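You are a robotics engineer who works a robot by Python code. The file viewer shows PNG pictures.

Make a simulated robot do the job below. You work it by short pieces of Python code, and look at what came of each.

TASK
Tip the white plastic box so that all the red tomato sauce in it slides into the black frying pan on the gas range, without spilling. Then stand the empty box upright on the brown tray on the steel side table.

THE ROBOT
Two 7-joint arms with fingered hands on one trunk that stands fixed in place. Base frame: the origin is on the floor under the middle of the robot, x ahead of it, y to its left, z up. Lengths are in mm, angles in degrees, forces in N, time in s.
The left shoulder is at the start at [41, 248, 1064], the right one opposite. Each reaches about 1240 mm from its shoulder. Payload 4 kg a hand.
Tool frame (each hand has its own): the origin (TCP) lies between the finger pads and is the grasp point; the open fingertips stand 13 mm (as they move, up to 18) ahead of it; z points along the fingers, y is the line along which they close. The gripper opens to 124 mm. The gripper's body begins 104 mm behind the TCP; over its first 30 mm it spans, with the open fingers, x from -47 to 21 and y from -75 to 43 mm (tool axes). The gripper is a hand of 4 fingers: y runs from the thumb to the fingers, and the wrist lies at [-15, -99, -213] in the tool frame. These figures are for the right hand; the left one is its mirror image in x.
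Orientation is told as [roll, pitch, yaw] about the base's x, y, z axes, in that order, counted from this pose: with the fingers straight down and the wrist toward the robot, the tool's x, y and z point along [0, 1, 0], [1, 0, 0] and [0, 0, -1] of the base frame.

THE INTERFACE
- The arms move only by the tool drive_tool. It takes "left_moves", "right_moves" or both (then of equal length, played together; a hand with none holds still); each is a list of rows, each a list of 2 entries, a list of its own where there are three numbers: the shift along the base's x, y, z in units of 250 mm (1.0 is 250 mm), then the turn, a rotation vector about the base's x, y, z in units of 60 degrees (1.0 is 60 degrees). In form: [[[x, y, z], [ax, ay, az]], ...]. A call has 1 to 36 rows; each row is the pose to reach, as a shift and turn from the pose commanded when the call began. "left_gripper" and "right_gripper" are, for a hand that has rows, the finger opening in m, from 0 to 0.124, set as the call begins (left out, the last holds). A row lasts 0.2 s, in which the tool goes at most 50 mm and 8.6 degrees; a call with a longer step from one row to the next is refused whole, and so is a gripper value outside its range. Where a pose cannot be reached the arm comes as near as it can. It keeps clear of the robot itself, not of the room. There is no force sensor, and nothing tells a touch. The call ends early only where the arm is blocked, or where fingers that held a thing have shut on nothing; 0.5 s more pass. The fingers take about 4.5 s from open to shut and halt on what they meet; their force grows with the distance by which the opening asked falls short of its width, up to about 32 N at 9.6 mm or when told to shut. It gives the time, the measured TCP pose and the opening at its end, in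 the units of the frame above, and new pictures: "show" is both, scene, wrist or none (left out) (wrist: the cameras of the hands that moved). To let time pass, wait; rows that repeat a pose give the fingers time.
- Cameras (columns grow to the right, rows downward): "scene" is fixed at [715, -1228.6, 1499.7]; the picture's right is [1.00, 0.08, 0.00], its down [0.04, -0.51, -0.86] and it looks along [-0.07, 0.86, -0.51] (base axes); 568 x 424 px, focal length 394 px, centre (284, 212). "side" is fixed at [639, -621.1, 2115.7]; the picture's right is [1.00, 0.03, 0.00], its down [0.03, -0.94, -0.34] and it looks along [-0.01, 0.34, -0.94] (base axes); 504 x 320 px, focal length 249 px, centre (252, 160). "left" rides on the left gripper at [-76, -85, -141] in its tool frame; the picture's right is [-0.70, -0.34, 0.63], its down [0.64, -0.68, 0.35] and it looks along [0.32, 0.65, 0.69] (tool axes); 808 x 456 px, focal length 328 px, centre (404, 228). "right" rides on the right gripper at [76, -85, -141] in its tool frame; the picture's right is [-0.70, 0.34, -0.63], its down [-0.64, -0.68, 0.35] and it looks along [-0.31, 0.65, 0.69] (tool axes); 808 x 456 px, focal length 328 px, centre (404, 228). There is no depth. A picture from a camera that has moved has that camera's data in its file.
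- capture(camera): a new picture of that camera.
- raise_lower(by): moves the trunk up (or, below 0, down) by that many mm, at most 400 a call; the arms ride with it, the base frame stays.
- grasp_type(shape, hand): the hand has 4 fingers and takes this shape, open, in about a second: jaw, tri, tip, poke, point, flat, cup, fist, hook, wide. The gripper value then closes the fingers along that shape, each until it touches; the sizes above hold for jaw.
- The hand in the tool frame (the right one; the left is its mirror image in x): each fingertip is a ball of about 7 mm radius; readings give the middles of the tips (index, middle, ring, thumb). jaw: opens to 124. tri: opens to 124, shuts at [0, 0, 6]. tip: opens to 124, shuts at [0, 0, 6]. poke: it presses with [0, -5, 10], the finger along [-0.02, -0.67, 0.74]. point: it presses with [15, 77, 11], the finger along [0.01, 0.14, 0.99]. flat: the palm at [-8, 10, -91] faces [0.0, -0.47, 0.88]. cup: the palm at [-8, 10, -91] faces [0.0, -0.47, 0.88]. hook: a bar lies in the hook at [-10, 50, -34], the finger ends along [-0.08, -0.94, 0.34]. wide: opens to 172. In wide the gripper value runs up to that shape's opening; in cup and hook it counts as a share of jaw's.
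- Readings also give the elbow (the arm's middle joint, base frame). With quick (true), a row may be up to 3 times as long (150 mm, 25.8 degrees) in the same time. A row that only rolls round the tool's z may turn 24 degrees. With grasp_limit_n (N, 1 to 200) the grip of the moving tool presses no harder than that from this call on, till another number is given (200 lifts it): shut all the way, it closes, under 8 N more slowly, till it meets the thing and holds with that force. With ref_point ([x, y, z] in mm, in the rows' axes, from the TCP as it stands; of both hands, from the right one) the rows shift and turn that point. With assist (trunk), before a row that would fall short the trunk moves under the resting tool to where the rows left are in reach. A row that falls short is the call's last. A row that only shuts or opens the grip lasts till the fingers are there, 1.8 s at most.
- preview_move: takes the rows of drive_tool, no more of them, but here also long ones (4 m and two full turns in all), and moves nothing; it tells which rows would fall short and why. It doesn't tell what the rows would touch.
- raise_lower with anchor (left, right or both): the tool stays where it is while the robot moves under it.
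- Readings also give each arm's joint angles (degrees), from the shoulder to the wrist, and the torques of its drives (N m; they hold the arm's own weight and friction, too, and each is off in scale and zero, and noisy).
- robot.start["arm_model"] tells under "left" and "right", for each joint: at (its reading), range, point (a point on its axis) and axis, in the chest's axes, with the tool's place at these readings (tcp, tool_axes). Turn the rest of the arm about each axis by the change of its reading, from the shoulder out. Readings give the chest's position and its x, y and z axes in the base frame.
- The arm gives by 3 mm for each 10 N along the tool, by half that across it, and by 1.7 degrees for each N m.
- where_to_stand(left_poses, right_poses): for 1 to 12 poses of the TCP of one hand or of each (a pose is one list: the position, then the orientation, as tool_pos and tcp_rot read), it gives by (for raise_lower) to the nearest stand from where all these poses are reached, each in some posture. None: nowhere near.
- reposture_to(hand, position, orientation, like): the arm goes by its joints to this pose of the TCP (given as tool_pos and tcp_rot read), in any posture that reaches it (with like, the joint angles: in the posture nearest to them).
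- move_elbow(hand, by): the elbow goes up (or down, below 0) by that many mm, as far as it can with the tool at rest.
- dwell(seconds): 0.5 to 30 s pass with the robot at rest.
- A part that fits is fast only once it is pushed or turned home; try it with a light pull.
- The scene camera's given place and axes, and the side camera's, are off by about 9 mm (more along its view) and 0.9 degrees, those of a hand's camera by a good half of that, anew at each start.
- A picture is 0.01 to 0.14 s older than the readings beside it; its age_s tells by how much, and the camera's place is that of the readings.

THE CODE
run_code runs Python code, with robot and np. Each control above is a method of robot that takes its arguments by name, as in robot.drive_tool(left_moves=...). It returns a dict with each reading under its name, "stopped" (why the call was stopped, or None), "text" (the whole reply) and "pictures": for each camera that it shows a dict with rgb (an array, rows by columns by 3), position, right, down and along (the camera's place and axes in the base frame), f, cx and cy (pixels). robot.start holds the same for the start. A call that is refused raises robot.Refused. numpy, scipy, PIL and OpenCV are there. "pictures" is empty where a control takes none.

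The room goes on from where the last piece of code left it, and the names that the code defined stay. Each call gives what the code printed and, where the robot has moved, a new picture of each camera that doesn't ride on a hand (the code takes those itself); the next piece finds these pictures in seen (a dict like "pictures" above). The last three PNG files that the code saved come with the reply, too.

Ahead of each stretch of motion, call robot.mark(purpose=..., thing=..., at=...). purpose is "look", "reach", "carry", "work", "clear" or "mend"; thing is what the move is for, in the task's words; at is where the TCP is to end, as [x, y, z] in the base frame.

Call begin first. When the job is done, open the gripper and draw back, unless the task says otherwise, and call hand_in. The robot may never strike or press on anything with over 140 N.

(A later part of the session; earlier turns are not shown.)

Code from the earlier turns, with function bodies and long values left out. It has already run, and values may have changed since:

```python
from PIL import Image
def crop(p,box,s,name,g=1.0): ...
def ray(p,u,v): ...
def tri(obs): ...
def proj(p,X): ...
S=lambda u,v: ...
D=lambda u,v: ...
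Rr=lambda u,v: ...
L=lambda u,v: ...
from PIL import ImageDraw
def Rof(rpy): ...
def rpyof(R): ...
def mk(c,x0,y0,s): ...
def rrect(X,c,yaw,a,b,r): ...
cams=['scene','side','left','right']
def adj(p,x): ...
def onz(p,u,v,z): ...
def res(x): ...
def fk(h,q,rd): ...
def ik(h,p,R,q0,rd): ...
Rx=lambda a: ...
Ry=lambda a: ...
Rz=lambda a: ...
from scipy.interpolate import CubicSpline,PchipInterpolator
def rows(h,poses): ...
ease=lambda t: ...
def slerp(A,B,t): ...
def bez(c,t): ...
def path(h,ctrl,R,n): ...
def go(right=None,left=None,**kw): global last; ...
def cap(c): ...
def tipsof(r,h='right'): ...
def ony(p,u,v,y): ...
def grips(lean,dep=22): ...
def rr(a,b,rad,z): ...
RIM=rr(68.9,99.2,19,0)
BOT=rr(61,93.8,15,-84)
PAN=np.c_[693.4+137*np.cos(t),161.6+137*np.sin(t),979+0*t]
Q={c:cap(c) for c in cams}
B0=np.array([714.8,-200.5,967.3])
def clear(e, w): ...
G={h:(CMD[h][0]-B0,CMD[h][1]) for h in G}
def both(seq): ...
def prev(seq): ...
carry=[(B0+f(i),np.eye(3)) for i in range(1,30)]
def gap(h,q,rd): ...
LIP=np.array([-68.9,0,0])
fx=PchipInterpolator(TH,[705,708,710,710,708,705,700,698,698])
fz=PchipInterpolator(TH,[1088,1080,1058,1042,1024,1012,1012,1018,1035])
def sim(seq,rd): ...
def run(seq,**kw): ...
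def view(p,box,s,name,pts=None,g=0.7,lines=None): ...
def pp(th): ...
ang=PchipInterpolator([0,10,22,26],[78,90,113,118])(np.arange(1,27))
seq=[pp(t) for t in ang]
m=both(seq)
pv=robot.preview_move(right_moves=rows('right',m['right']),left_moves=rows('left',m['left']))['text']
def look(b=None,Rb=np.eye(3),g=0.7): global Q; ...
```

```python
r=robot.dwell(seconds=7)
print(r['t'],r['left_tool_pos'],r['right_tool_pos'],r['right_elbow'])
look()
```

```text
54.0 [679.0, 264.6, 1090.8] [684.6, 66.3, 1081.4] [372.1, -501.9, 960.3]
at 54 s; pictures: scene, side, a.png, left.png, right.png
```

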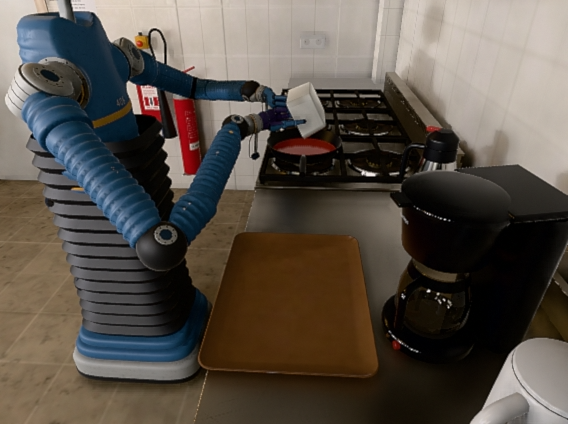

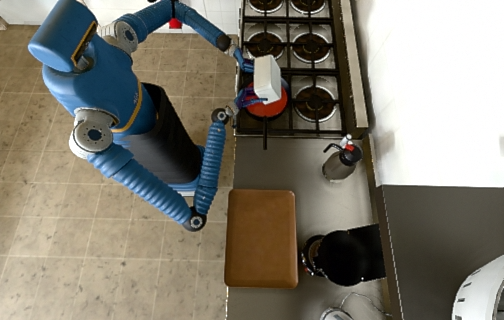

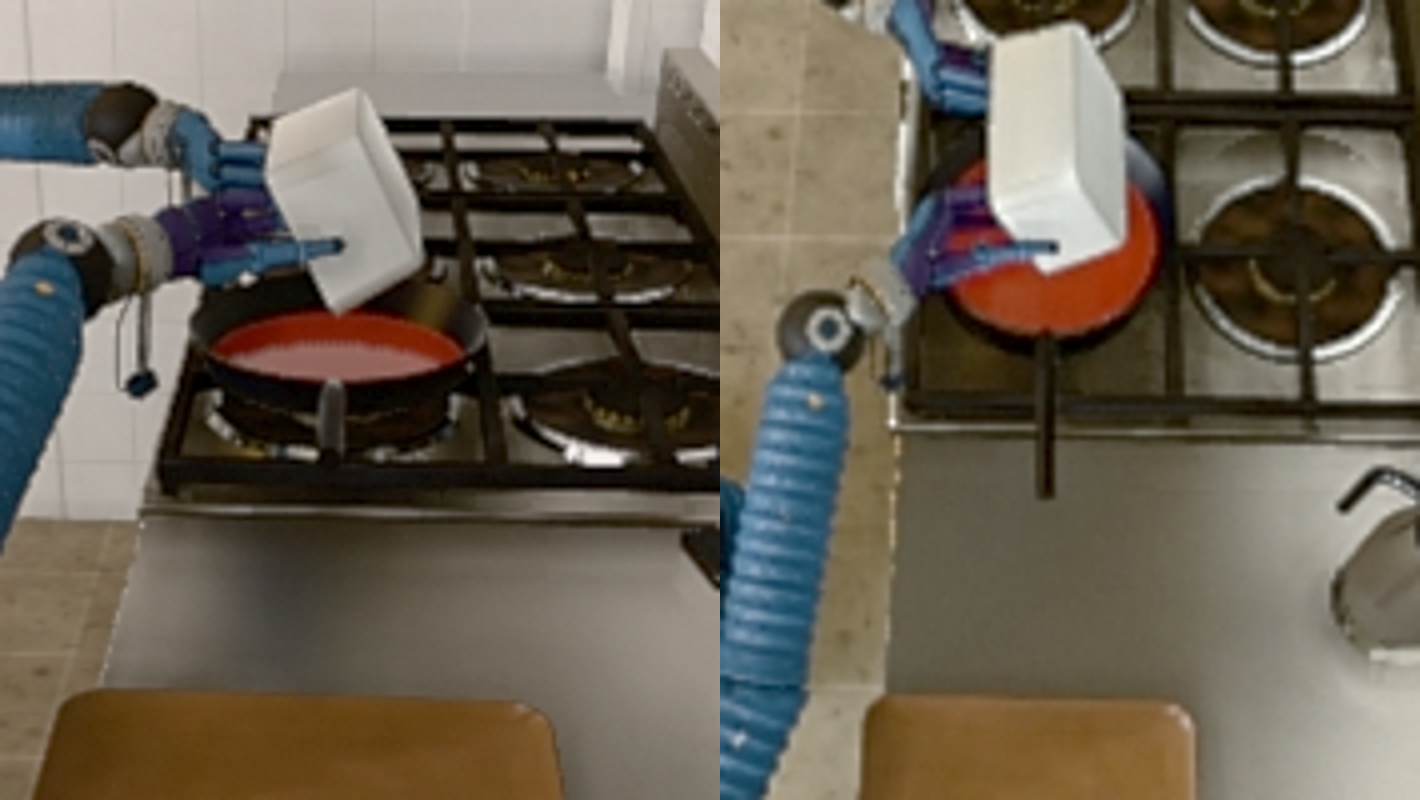

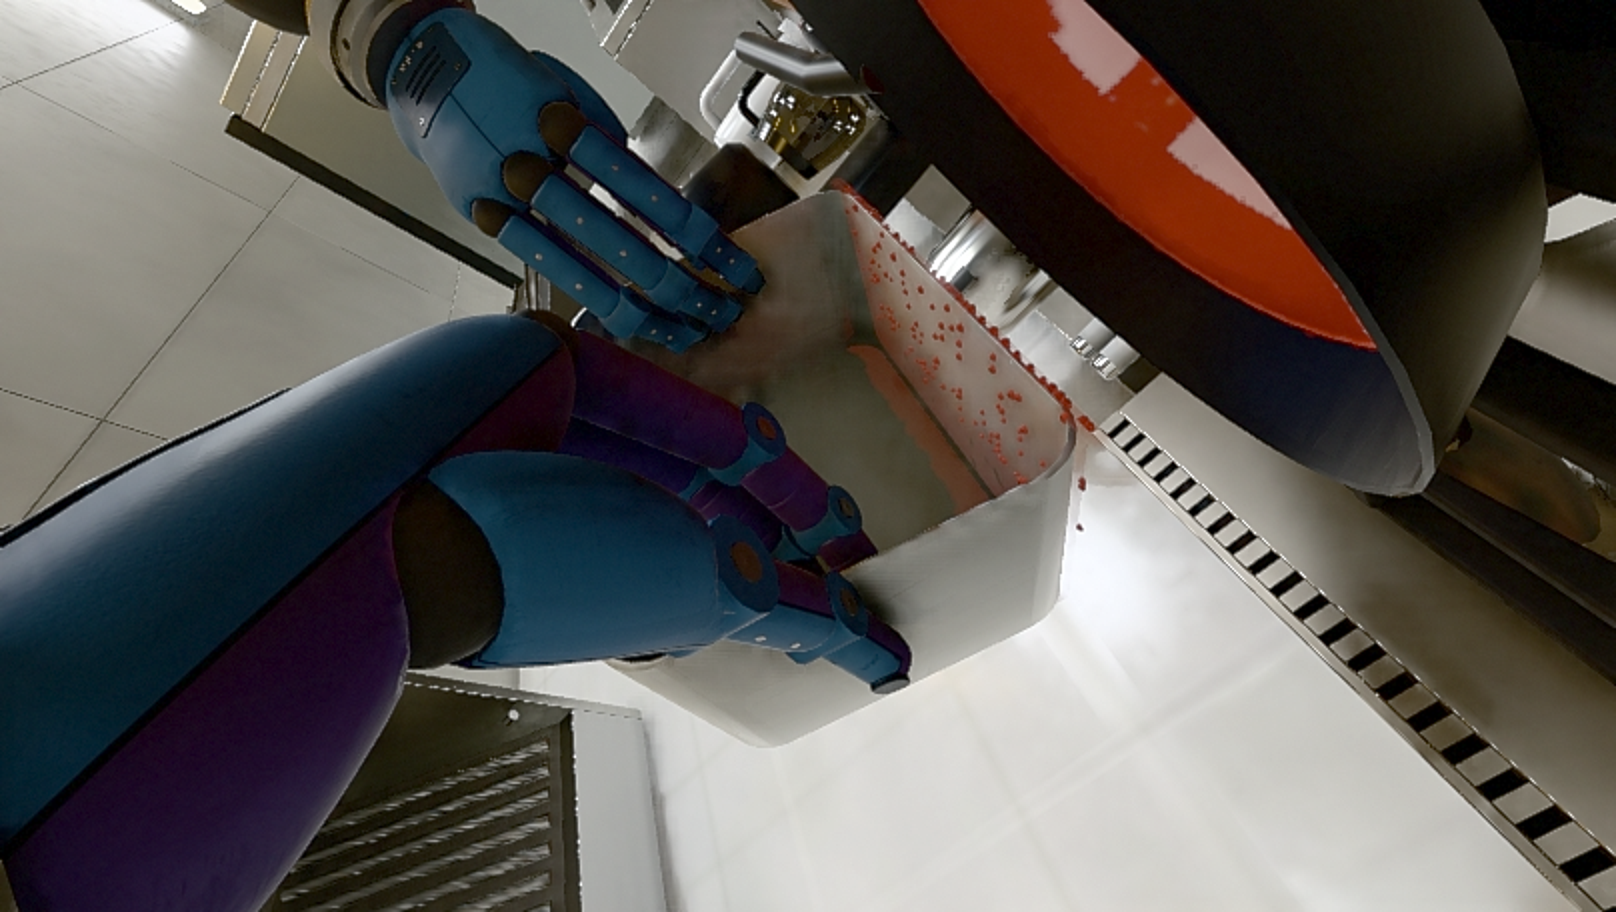

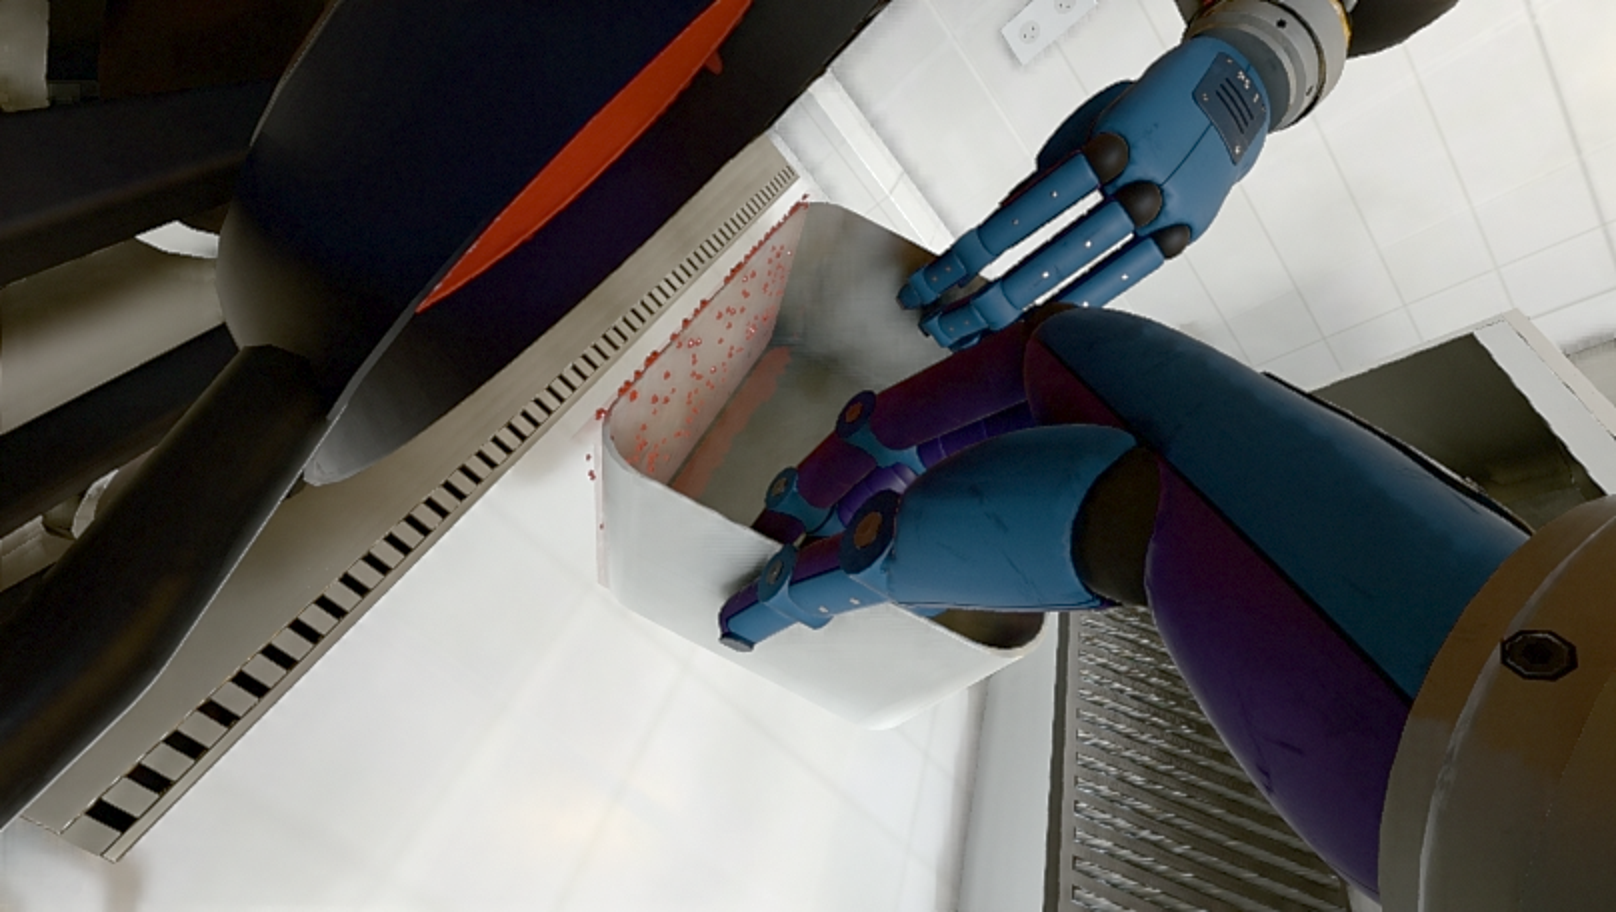

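```python
prevL=Q['left']['rgb'].copy()
r=robot.dwell(seconds=5)
print(r['t'],r['left_fingertips'],r['right_fingertips'],r['left_opening'],r['right_opening'])
Q={c:cap(c) for c in ['left']}
a=np.hstack([prevL[70:320,380:580],Q['left']['rgb'][70:320,380:580]])
Image.fromarray(((a/255.)**.65*255).astype(np.uint8)).resize((1600,1000),Image.BICUBIC).save('a.png')
```

```text
59.0 [[-8.7, 7.4, 4.8], [9.2, 7.9, 5.4], [24.7, 7.7, 1.4], [-0.7, -8.9, 9.2]] [[8.2, 7.1, 4.8], [-9.9, 7.2, 3.9], [-24.8, 6.6, 1.0], [-0.2, -7.3, 9.1]] 7.7 8.9
at 59 s; pictures: scene, side, a.png
```

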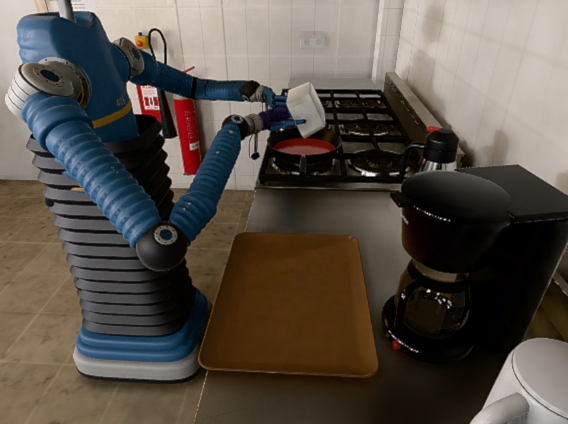

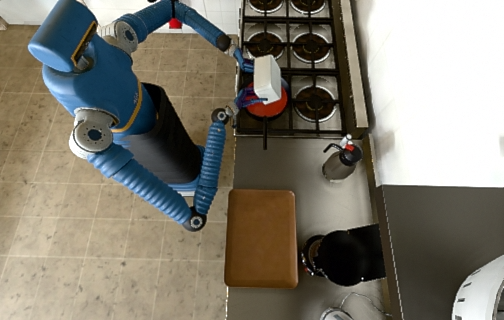

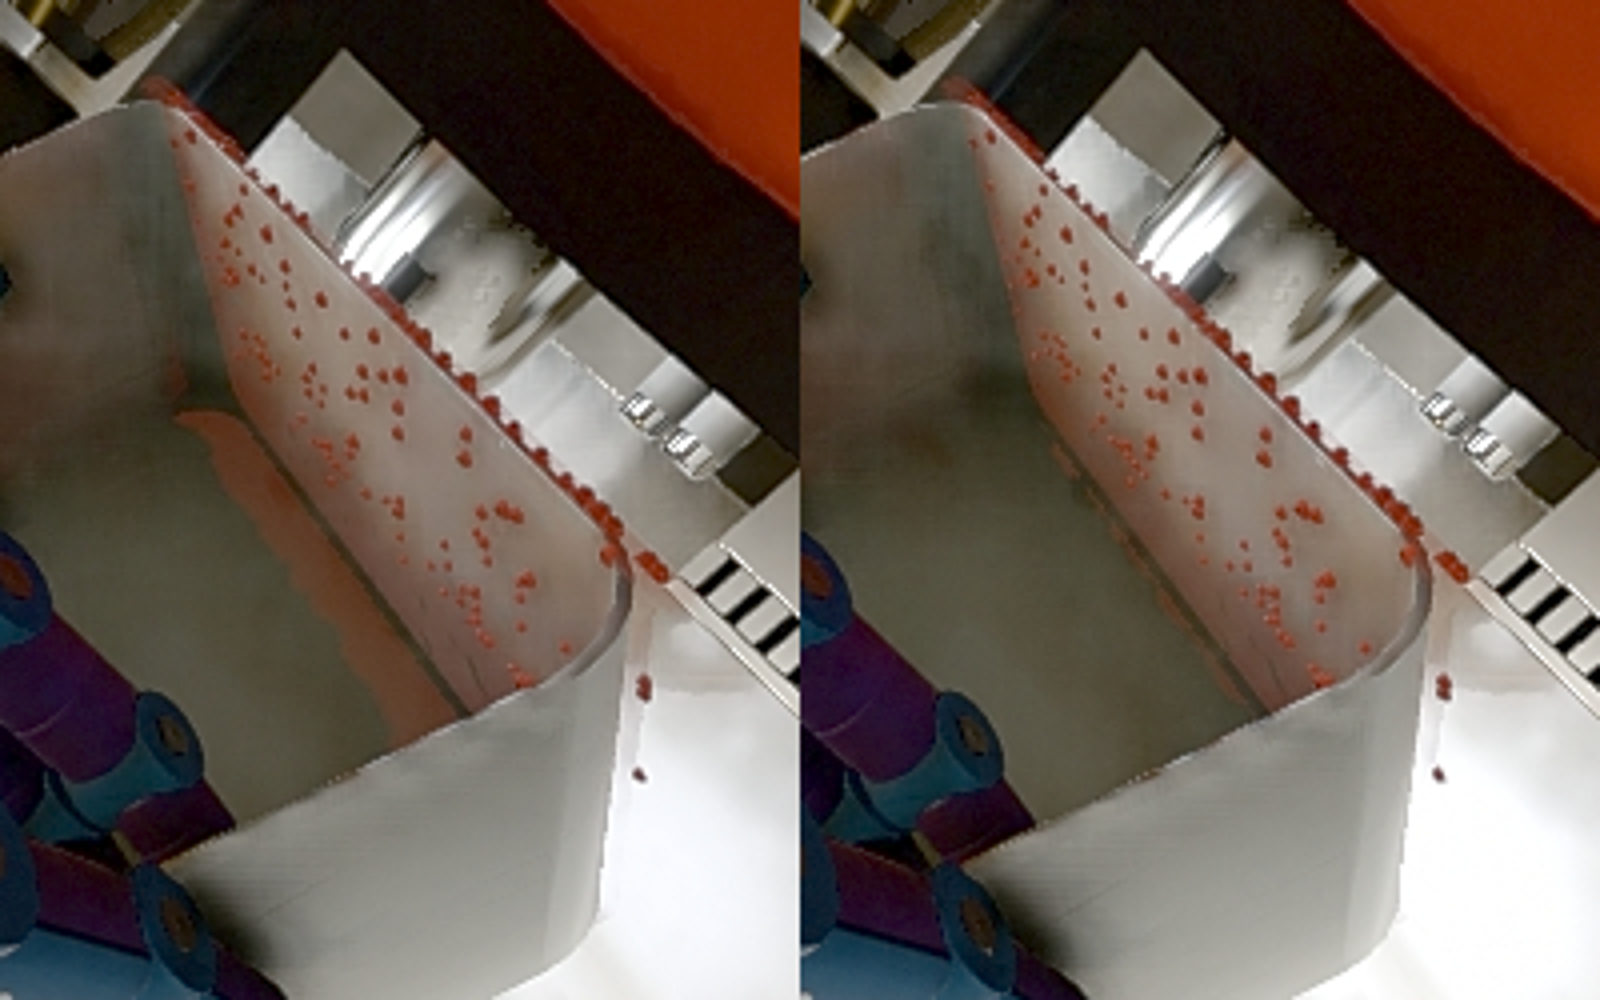

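```python
HND=np.linspace([694.2,28,970],[694.5,-165,994],20)
def gap2(h,q,rd):
    p,R,J=fk(h,q,rd);a=(J[4]-J[5]);a/=np.linalg.norm(a)
    F=np.linspace(J[5],J[5]+a*430,30);U=np.linspace(J[1],J[3],30)
    d=lambda X,Y:np.linalg.norm(X[:,None]-Y[None],axis=2).min()
    return np.r_[gap(h,q,rd),round(d(F,HND)-58),round(d(U,PAN)-62)]
for tgt in[(660,-480),(665,-520),(665,-560),(680,-500),(700,-470)]:
    for h in G:
        q=np.array({'left':[62.1,11.9,-52.7,73.4,96.2,-88.9,-30.1],'right':[61.4,44.2,-53.6,79.3,113.8,-97.2,-48.4]}[h])
        for b in np.linspace(B0,[*tgt,972],4): q,e=ik(h,b+G[h][0]+[-5,2,6],G[h][1],q,r)
        print(tgt,h,q.round(0),round(e),fk(h,q,r)[2][3].round(0),gap2(h,q,r))
```

```text
(660, -480) right [  65.   61.  -61.   68.  121. -108.  -71.] 0 [ 273. -681. 1136.] [680. 628. 179.  51. 485. 641.]
(660, -480) left [ 69. -12. -63.  54.  94. -77. -26.] 0 [ 483.  114. 1065.] [ 31.  67. 125. 235.  56.  55.]
(665, -520) right [  67.   60.  -63.   62.  120. -111.  -75.] 0 [ 280. -678. 1144.] [715. 660. 183.  46. 519. 641.]
(665, -520) left [ 71. -17. -63.  46.  95. -76. -29.] 0 [ 475.   68. 1089.] [ 63.  92. 133. 195.  61.  87.]
(665, -560) right [  69.   60.  -65.   56.  119. -114.  -80.] 0 [ 287. -676. 1151.] [743. 676. 183.  46. 549. 640.]
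(665, -560) left [ 74. -23. -65.  36.  98. -74. -33.] 0 [ 462.   20. 1119.] [108. 124. 151. 158.  77. 132.]
(680, -500) right [  68.   58.  -63.   61.  120. -110.  -74.] 0 [ 294. -669. 1141.] [697. 645. 181.  31. 501. 638.]
(680, -500) left [ 71. -16. -62.  45.  95. -77. -30.] 0 [ 480.   79. 1089.] [ 58.  91. 135. 210.  60.  81.]
(700, -470) right [  69.   56.  -63.   61.  120. -109.  -72.] 0 [ 313. -654. 1137.] [670. 618. 178.  11. 475. 632.]
(700, -470) left [ 71. -14. -61.  46.  95. -79. -32.] 0 [ 486.   97. 1088.] [ 51.  89. 138. 235.  62.  73.]
at 59 s; pictures: none, as the robot has not moved
```

```python
ang=PchipInterpolator([0,2,16,19],[118,110,10,0])(np.arange(1,20))
seq1=[]
for t in ang:
    b,Rb=pp(t);k=ease(np.clip((80-t)/80,0,1));seq1.append((b+[-45*k,0,36*k],Rb))
b1=seq1[-1][0];print(b1)
TG=np.array([668,-515,970.])
K=np.array([[0,*b1],[2,726,135,1127],[6,712,5,1130],[11,694,-180,1128],[15,680,-325,1118],[18,672,-425,1090],[21,669,-490,1042],[24,668,-513,998],[26,668,-515,982]])
f=PchipInterpolator(K[:,0],K[:,1:]);seq2=[(f(i),np.eye(3)) for i in range(1,27)]
prev(seq1[1::2]+seq2[:-1]+[(TG,np.eye(3))])
m=both(seq1);pv=robot.preview_move(right_moves=rows('right',m['right']),left_moves=rows('left',m['left']))['text']
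assert 'every row is in reach' in pv
robot.mark(purpose='work',thing='white plastic box: turn it upright over the pan',at=m['right'][-1][0].tolist())
r=run(seq1)
look(*seq1[-1])
```

```text
[ 728.9  161.  1124. ]
every row is in reach
left fingertips at the last pose, as now bent (base frame): [[665.0, -425.0, 946.0], [681.0, -426.0, 939.0], [697.0, -426.0, 936.0], [671.0, -409.0, 938.0]]
right fingertips at the last pose, as now bent (base frame): [[655.0, -604.0, 946.0], [672.0, -604.0, 939.0], [687.0, -604.0, 936.0], [661.0, -619.0, 938.0]]
right want [ 724.4   64.  1101.9] [25.  -3.7 90. ]
left want [ 735.2  258.4 1101.3] [-25.   -3.7 -90. ]
t: 63.4
left_tool_pos: [736.3, 262.0, 1101.2]
left_tcp_rot: [-25.0, -5.0, -89.7]
left_opening: 7.6
left_shape: jaw
left_fingertips: [[-10.0, 8.3, 4.8], [10.5, 7.9, 7.1], [24.7, 7.7, 1.4], [0.2, -10.0, 8.2]]
left_joint angles: [75.3, 41.6, -57.6, 77.0, 121.7, -100.0, -40.5]
left_joint torques: [62.26, -1.29, 14.93, 10.41, 1.55, 2.2, 0.54]
left_elbow: [413.0, 569.9, 1149.3]
right_tool_pos: [726.2, 64.9, 1102.0]
right_tcp_rot: [25.0, -5.4, 89.7]
right_opening: 7.0
right_shape: wide
right_fingertips: [[10.7, 6.2, 5.1], [-9.9, 7.2, 3.9], [-25.5, 6.9, 0.9], [0.0, -11.2, 9.3]]
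right_joint angles: [75.8, 18.2, -58.8, 76.4, 111.5, -87.4, -24.8]
right_joint torques: [51.09, -8.6, 14.05, 6.61, 1.23, 1.65, 0.14]
right_elbow: [503.6, -379.9, 1125.9]
left joints allow a turn about the tool's z of: [40.0, -210.0]
right joints allow a turn about the tool's z of: [200.0, -60.0]
trunk travel left (down, up): [-397.0, 81.0]
chest position: [-18.2, 2.8, 1238.4]
chest axes: [[0.9997, 0.0, -0.0239], [0.0, 1.0, -0.0019], [0.0239, 0.0019, 0.9997]]
right gap [261. 273. 161. 288.]
left gap [248. 176. 518. 873.]
at 63 s; pictures: scene, side, a.png, left.png, right.png
```

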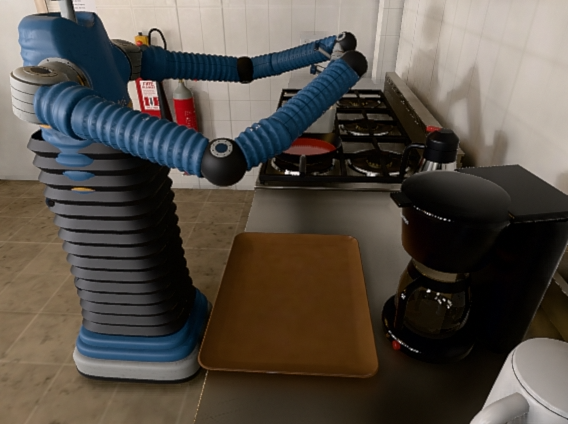

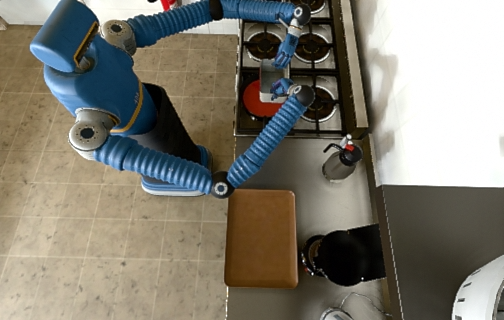

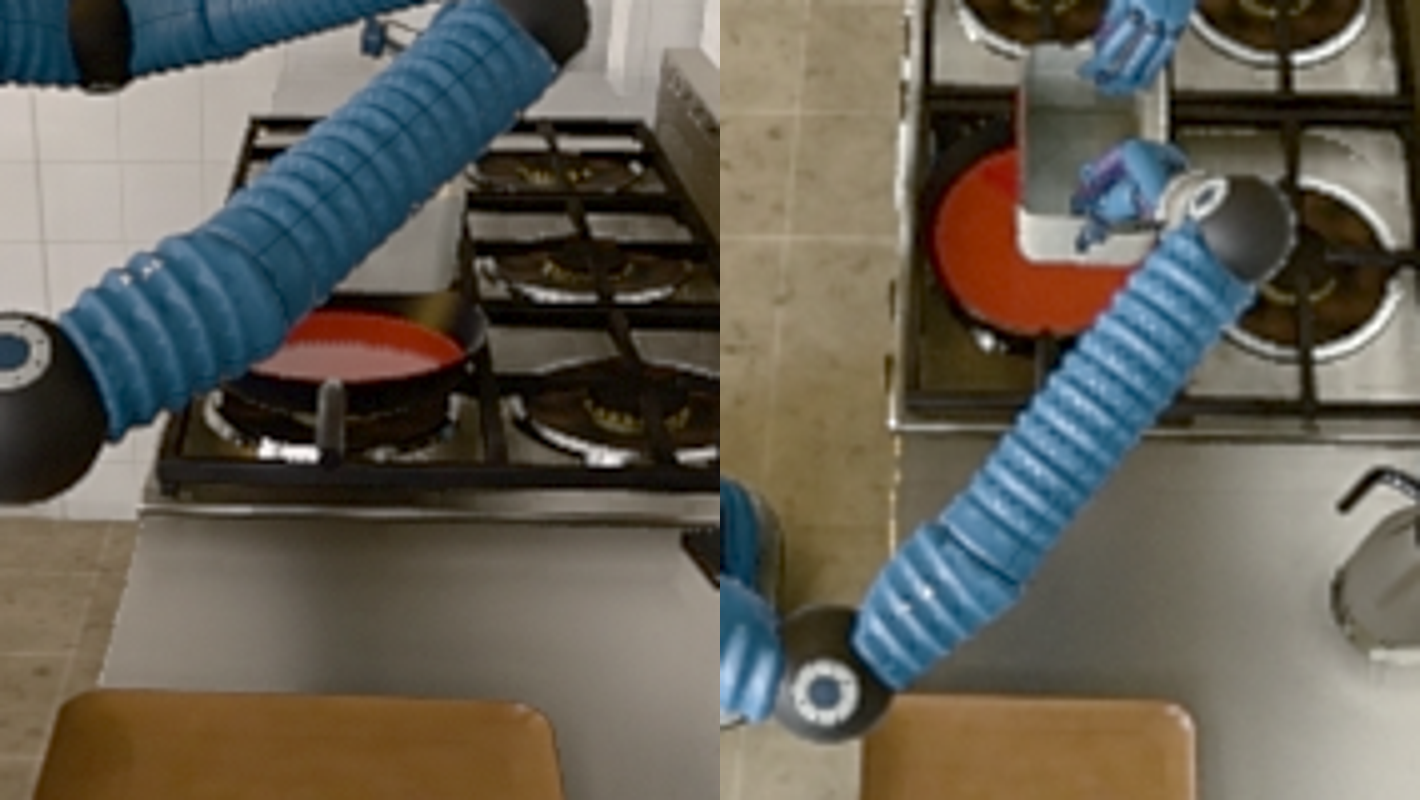

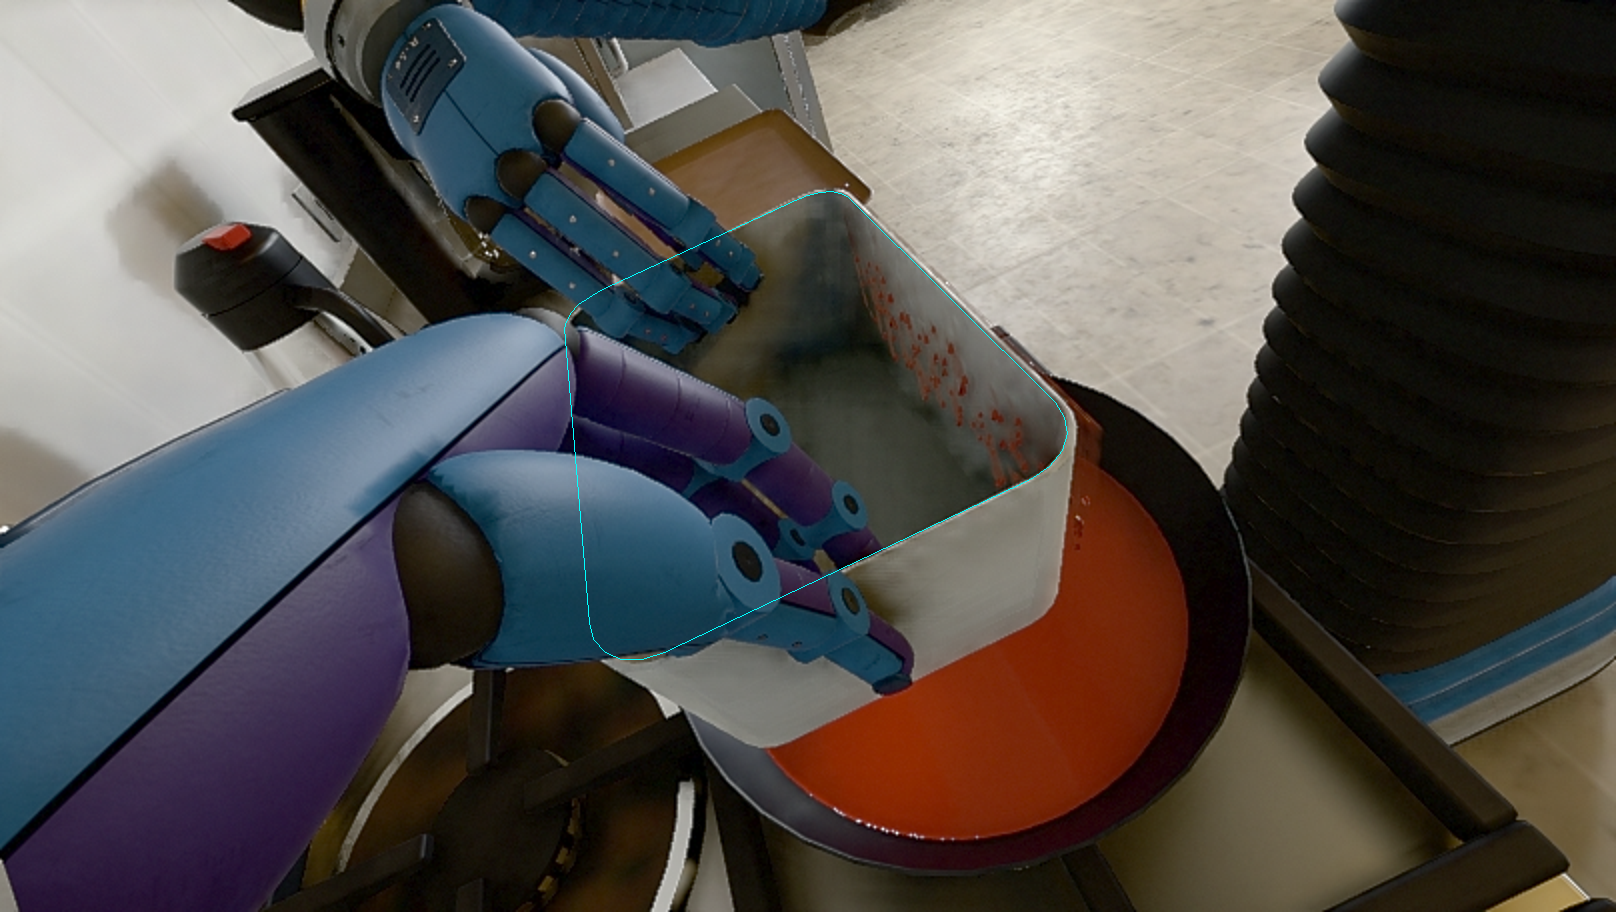

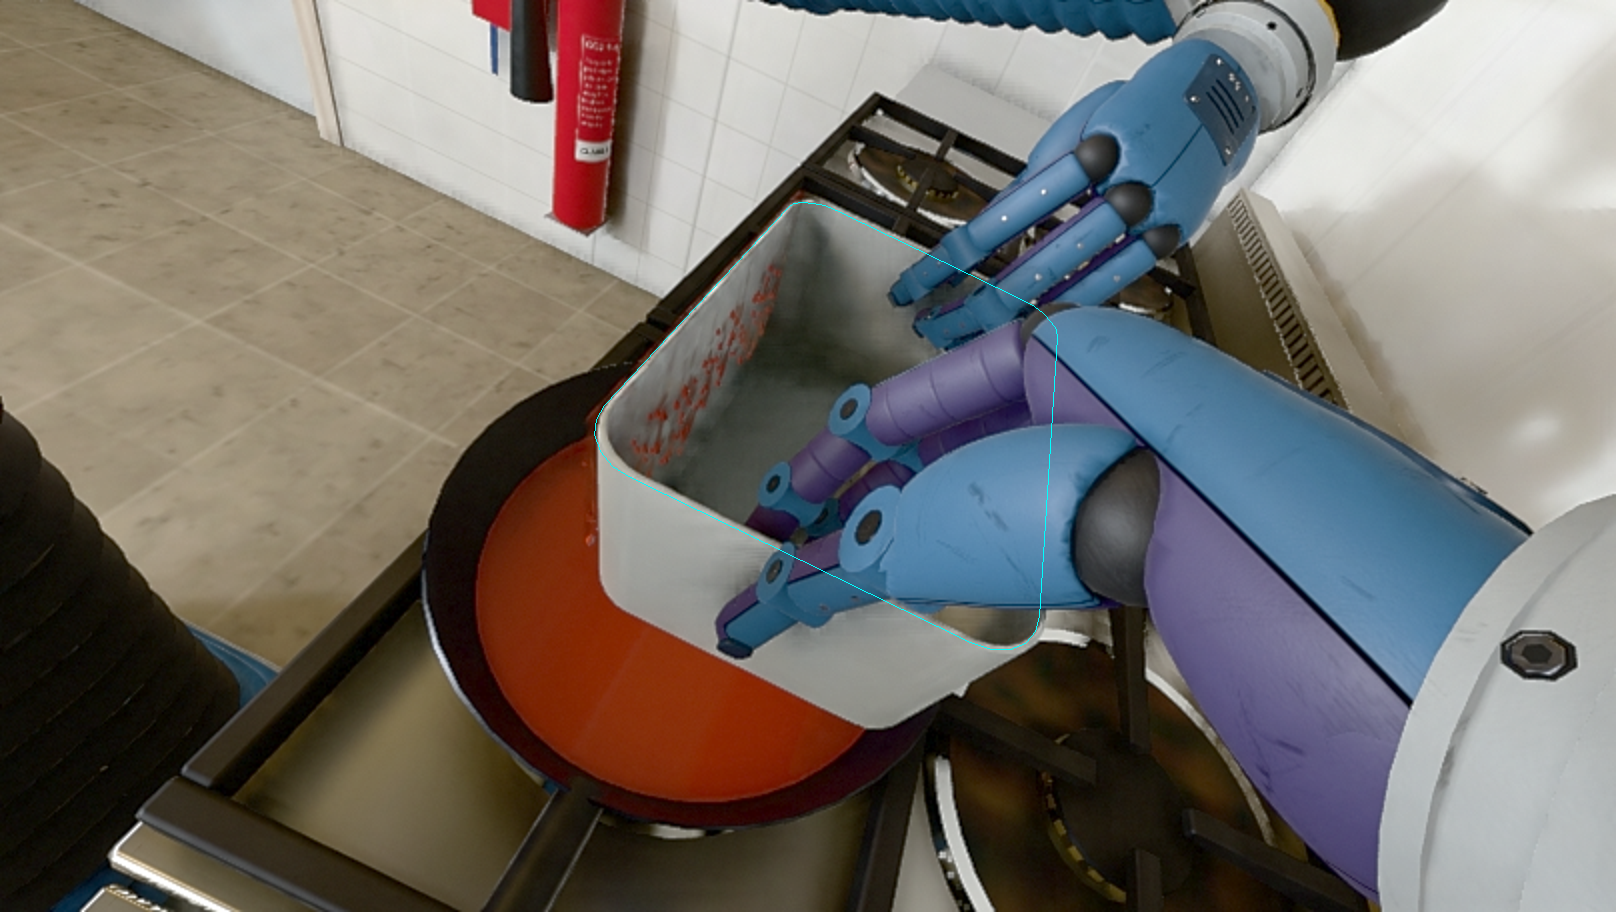

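```python
seq=seq2[:24]
m=both(seq);pv=robot.preview_move(right_moves=rows('right',m['right']),left_moves=rows('left',m['left']))['text'];print(pv)
assert 'every row is in reach' in pv
robot.mark(purpose='carry',thing='empty box to the brown tray',at=(TG+G['right'][0]).tolist())
r=run(seq)
print(gap2('left',r['left_joint angles'],r))
look(*seq[-1])
view(Q['scene'],(150,130,450,390),4,'a.png',lines=[seq[-1][0]+RIM,seq[-1][0]+BOT])
```

```text
every row is in reach
left fingertips at the last pose, as now bent (base frame): [[664.0, -424.0, 975.0], [681.0, -424.0, 966.0], [697.0, -424.0, 964.0], [671.0, -406.0, 967.0]]
right fingertips at the last pose, as now bent (base frame): [[653.0, -604.0, 975.0], [672.0, -602.0, 967.0], [688.0, -602.0, 964.0], [661.0, -620.0, 966.0]]
right want [ 663.5 -610.   975.9] [25.  -3.7 90. ]
left want [ 674.3 -415.6  975.3] [-25.   -3.7 -90. ]
t: 68.6
left_tool_pos: [675.8, -414.8, 974.3]
left_tcp_rot: [-25.0, -4.8, -89.9]
left_opening: 9.3
left_shape: jaw
left_fingertips: [[-5.5, 7.9, 4.8], [10.5, 7.9, 7.1], [26.2, 8.8, 0.9], [2.7, -7.6, 9.2]]
left_joint angles: [82.3, -11.3, -84.7, 50.4, 121.5, -65.0, -31.2]
left_joint torques: [68.32, -11.87, 15.2, 9.75, 1.83, 3.04, 0.85]
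left_elbow: [510.5, 107.5, 1166.1]
right_tool_pos: [664.9, -613.4, 974.6]
right_tcp_rot: [25.0, -5.4, 89.6]
right_opening: 8.5
right_shape: wide
right_fingertips: [[8.0, 7.1, 4.6], [-9.9, 7.2, 3.9], [-26.1, 7.0, 0.6], [0.4, -10.2, 9.7]]
right_joint angles: [65.2, 59.8, -55.7, 63.6, 119.5, -112.9, -71.3]
right_joint torques: [36.27, 6.73, 14.37, 7.23, 2.09, 0.73, 0.16]
right_elbow: [282.9, -679.7, 1135.2]
left joints allow a turn about the tool's z of: [20.0, -90.0]
right joints allow a turn about the tool's z of: [230.0, -10.0]
trunk travel left (down, up): [-397.0, 81.0]
chest position: [-18.9, -7.8, 1239.9]
chest axes: [[0.9997, 0.0001, -0.0228], [0.0001, 1.0, 0.0061], [0.0228, -0.0061, 0.9997]]
right gap [721. 666. 186.  43.]
left gap [132. 182. 206. 205.]
[132. 182. 206. 205. 108. 134.]
at 69 s; pictures: scene, side, left.png, right.png, a.png
```

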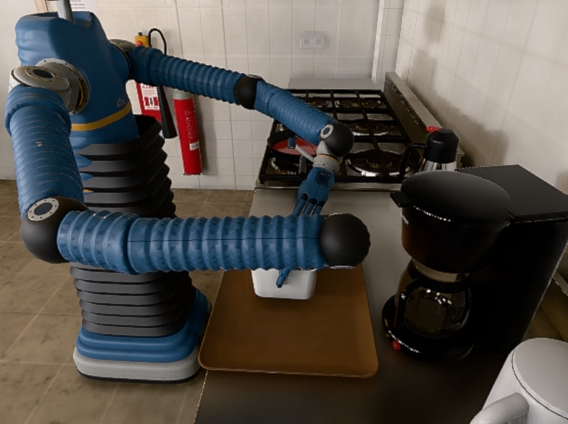

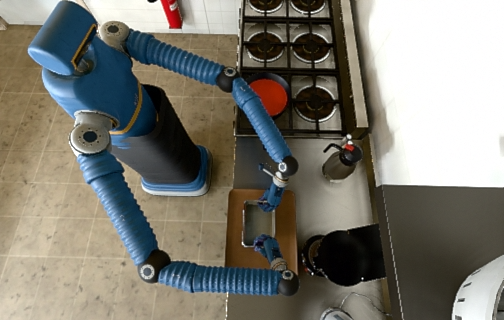

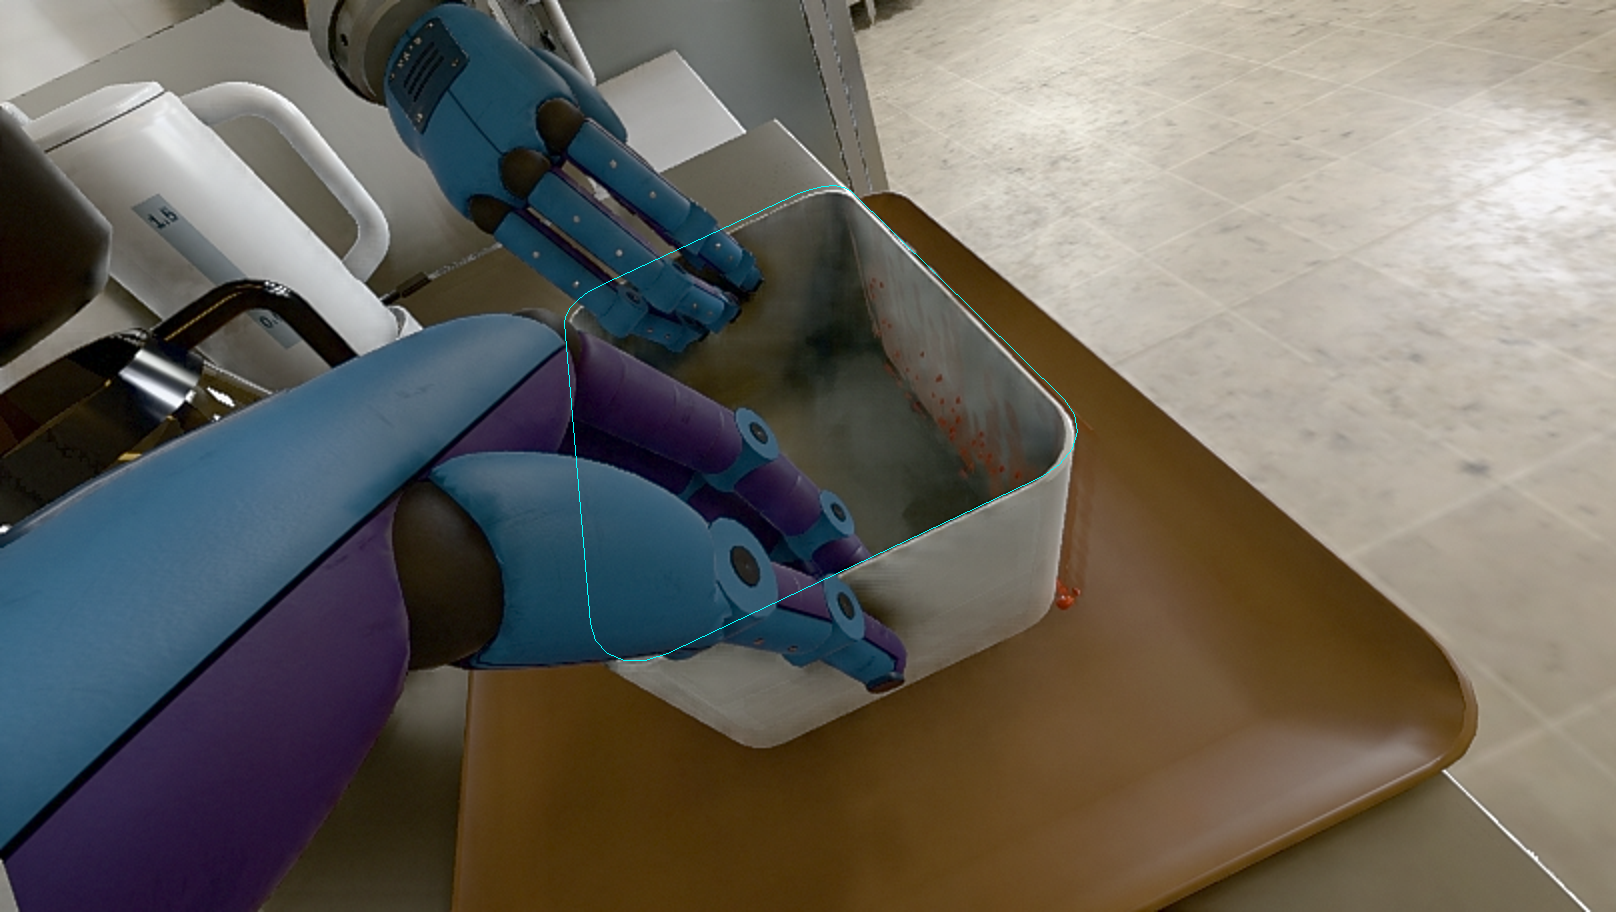

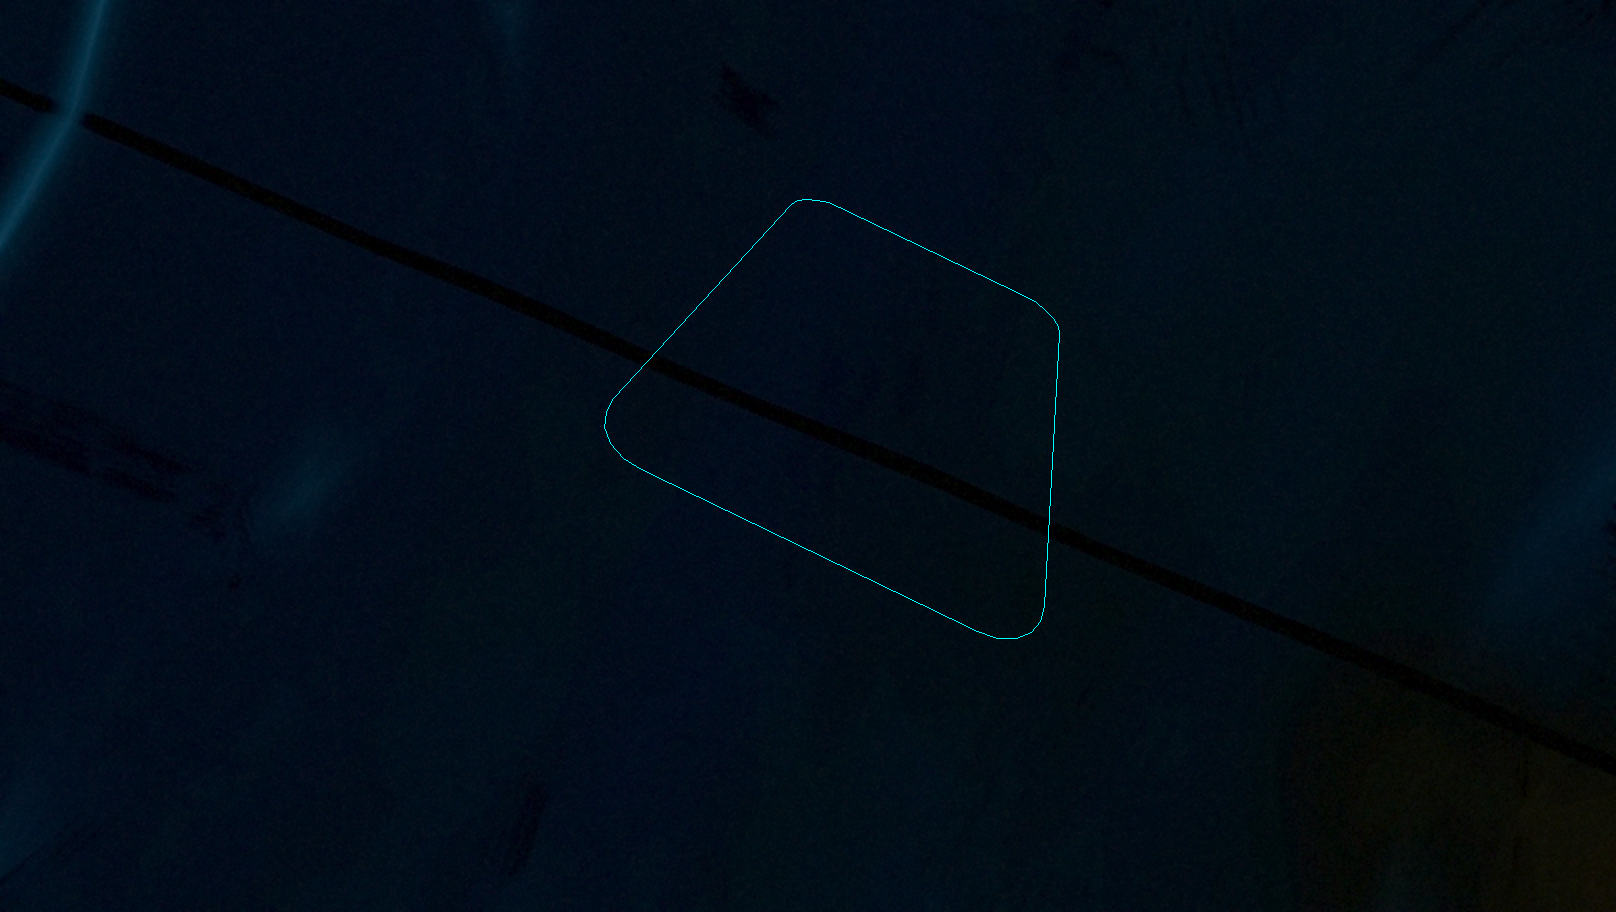

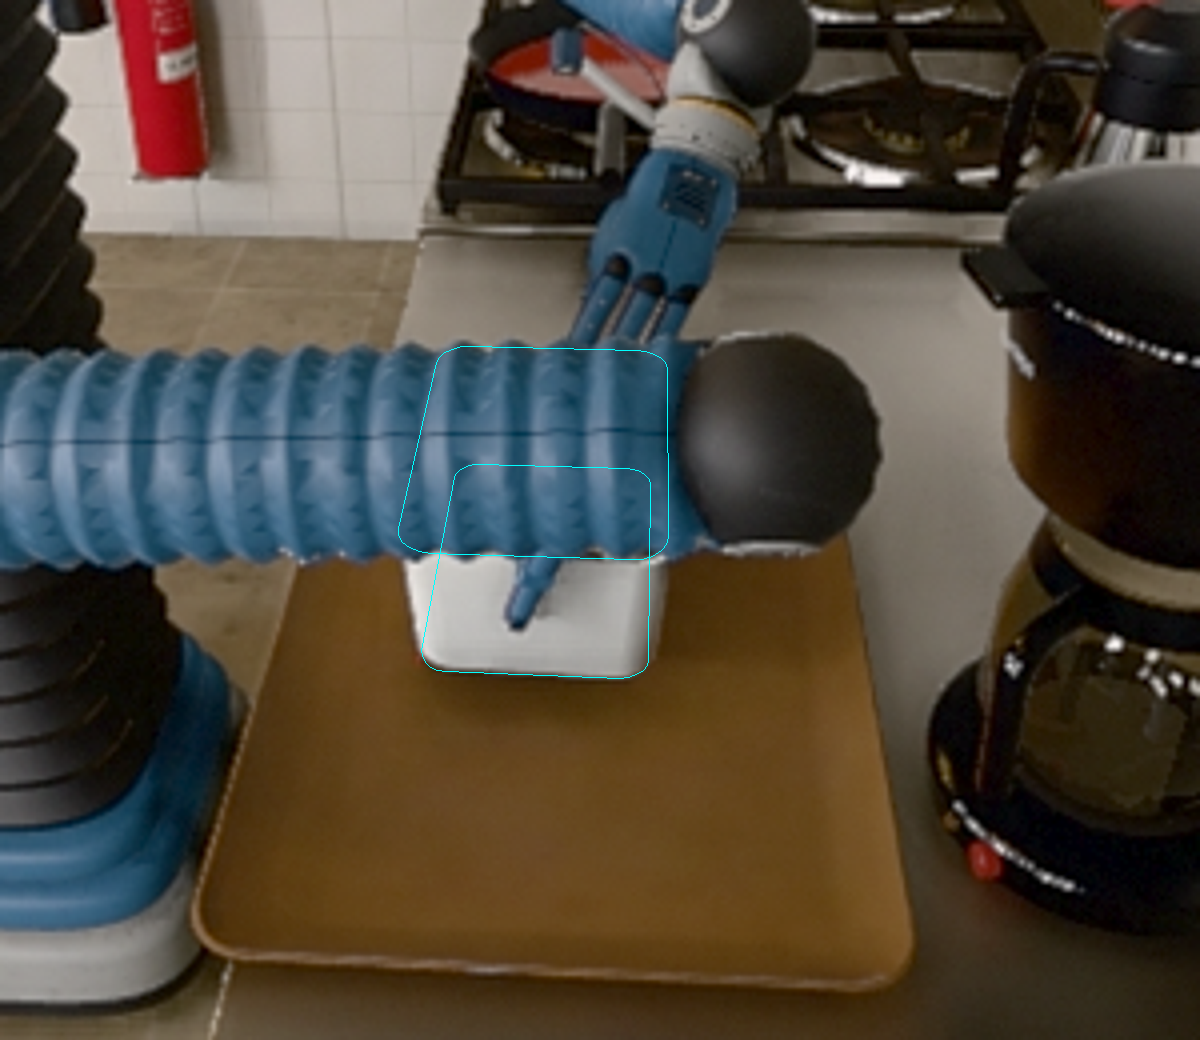

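```python
b0=seq[-1][0];TG=np.array([667,-510,970.])
seq=[(b0+(TG-b0)*k,np.eye(3)) for k in(.15,.42,.66,.83,.94,1)]
robot.mark(purpose='carry',thing='empty box to the brown tray',at=(TG+G['right'][0]).tolist())
r=run(seq)
Q={c:cap(c) for c in ['left','scene']}
view(Q['left'],(0,0,808,456),2,'left.png',lines=[TG+RIM])
view(Q['scene'],(200,220,380,350),6,'a.png',lines=[TG+BOT])
```

```text
right want [ 662.5 -607.   947.9] [25.  -3.7 90. ]
left want [ 673.3 -412.6  947.3] [-25.   -3.7 -90. ]
t: 70.3
left_tool_pos: [675.6, -412.5, 950.3]
left_tcp_rot: [-24.9, -5.0, -90.0]
left_opening: 8.9
left_shape: jaw
left_fingertips: [[-5.5, 7.9, 4.8], [10.5, 7.9, 7.1], [26.2, 8.8, 0.9], [2.3, -8.3, 8.8]]
left_joint angles: [80.4, -11.2, -84.6, 49.9, 120.3, -64.4, -32.5]
left_joint torques: [59.4, -9.6, 8.25, 8.46, 0.33, 0.83, 0.03]
left_elbow: [507.6, 113.3, 1154.6]
right_tool_pos: [663.3, -610.4, 950.3]
right_tcp_rot: [24.9, -5.4, 89.8]
right_opening: 10.4
right_shape: wide
right_fingertips: [[2.6, 6.8, 4.8], [-9.9, 7.2, 3.9], [-26.1, 7.0, 0.6], [-1.2, -9.9, 9.2]]
right_joint angles: [63.4, 59.3, -55.6, 63.1, 118.6, -111.7, -72.9]
right_joint torques: [33.22, 8.08, 11.69, 4.85, 0.88, 1.16, -0.11]
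right_elbow: [283.5, -678.7, 1126.0]
left joints allow a turn about the tool's z of: [20.0, -110.0]
right joints allow a turn about the tool's z of: [230.0, -10.0]
trunk travel left (down, up): [-397.0, 81.0]
chest position: [-21.2, -6.1, 1239.5]
chest axes: [[0.9998, 0.0, -0.0213], [0.0001, 1.0, 0.0052], [0.0213, -0.0052, 0.9998]]
right gap [713. 658. 170.  45.]
left gap [114. 162. 181. 210.]
at 71 s; pictures: scene, side, left.png, a.png
```

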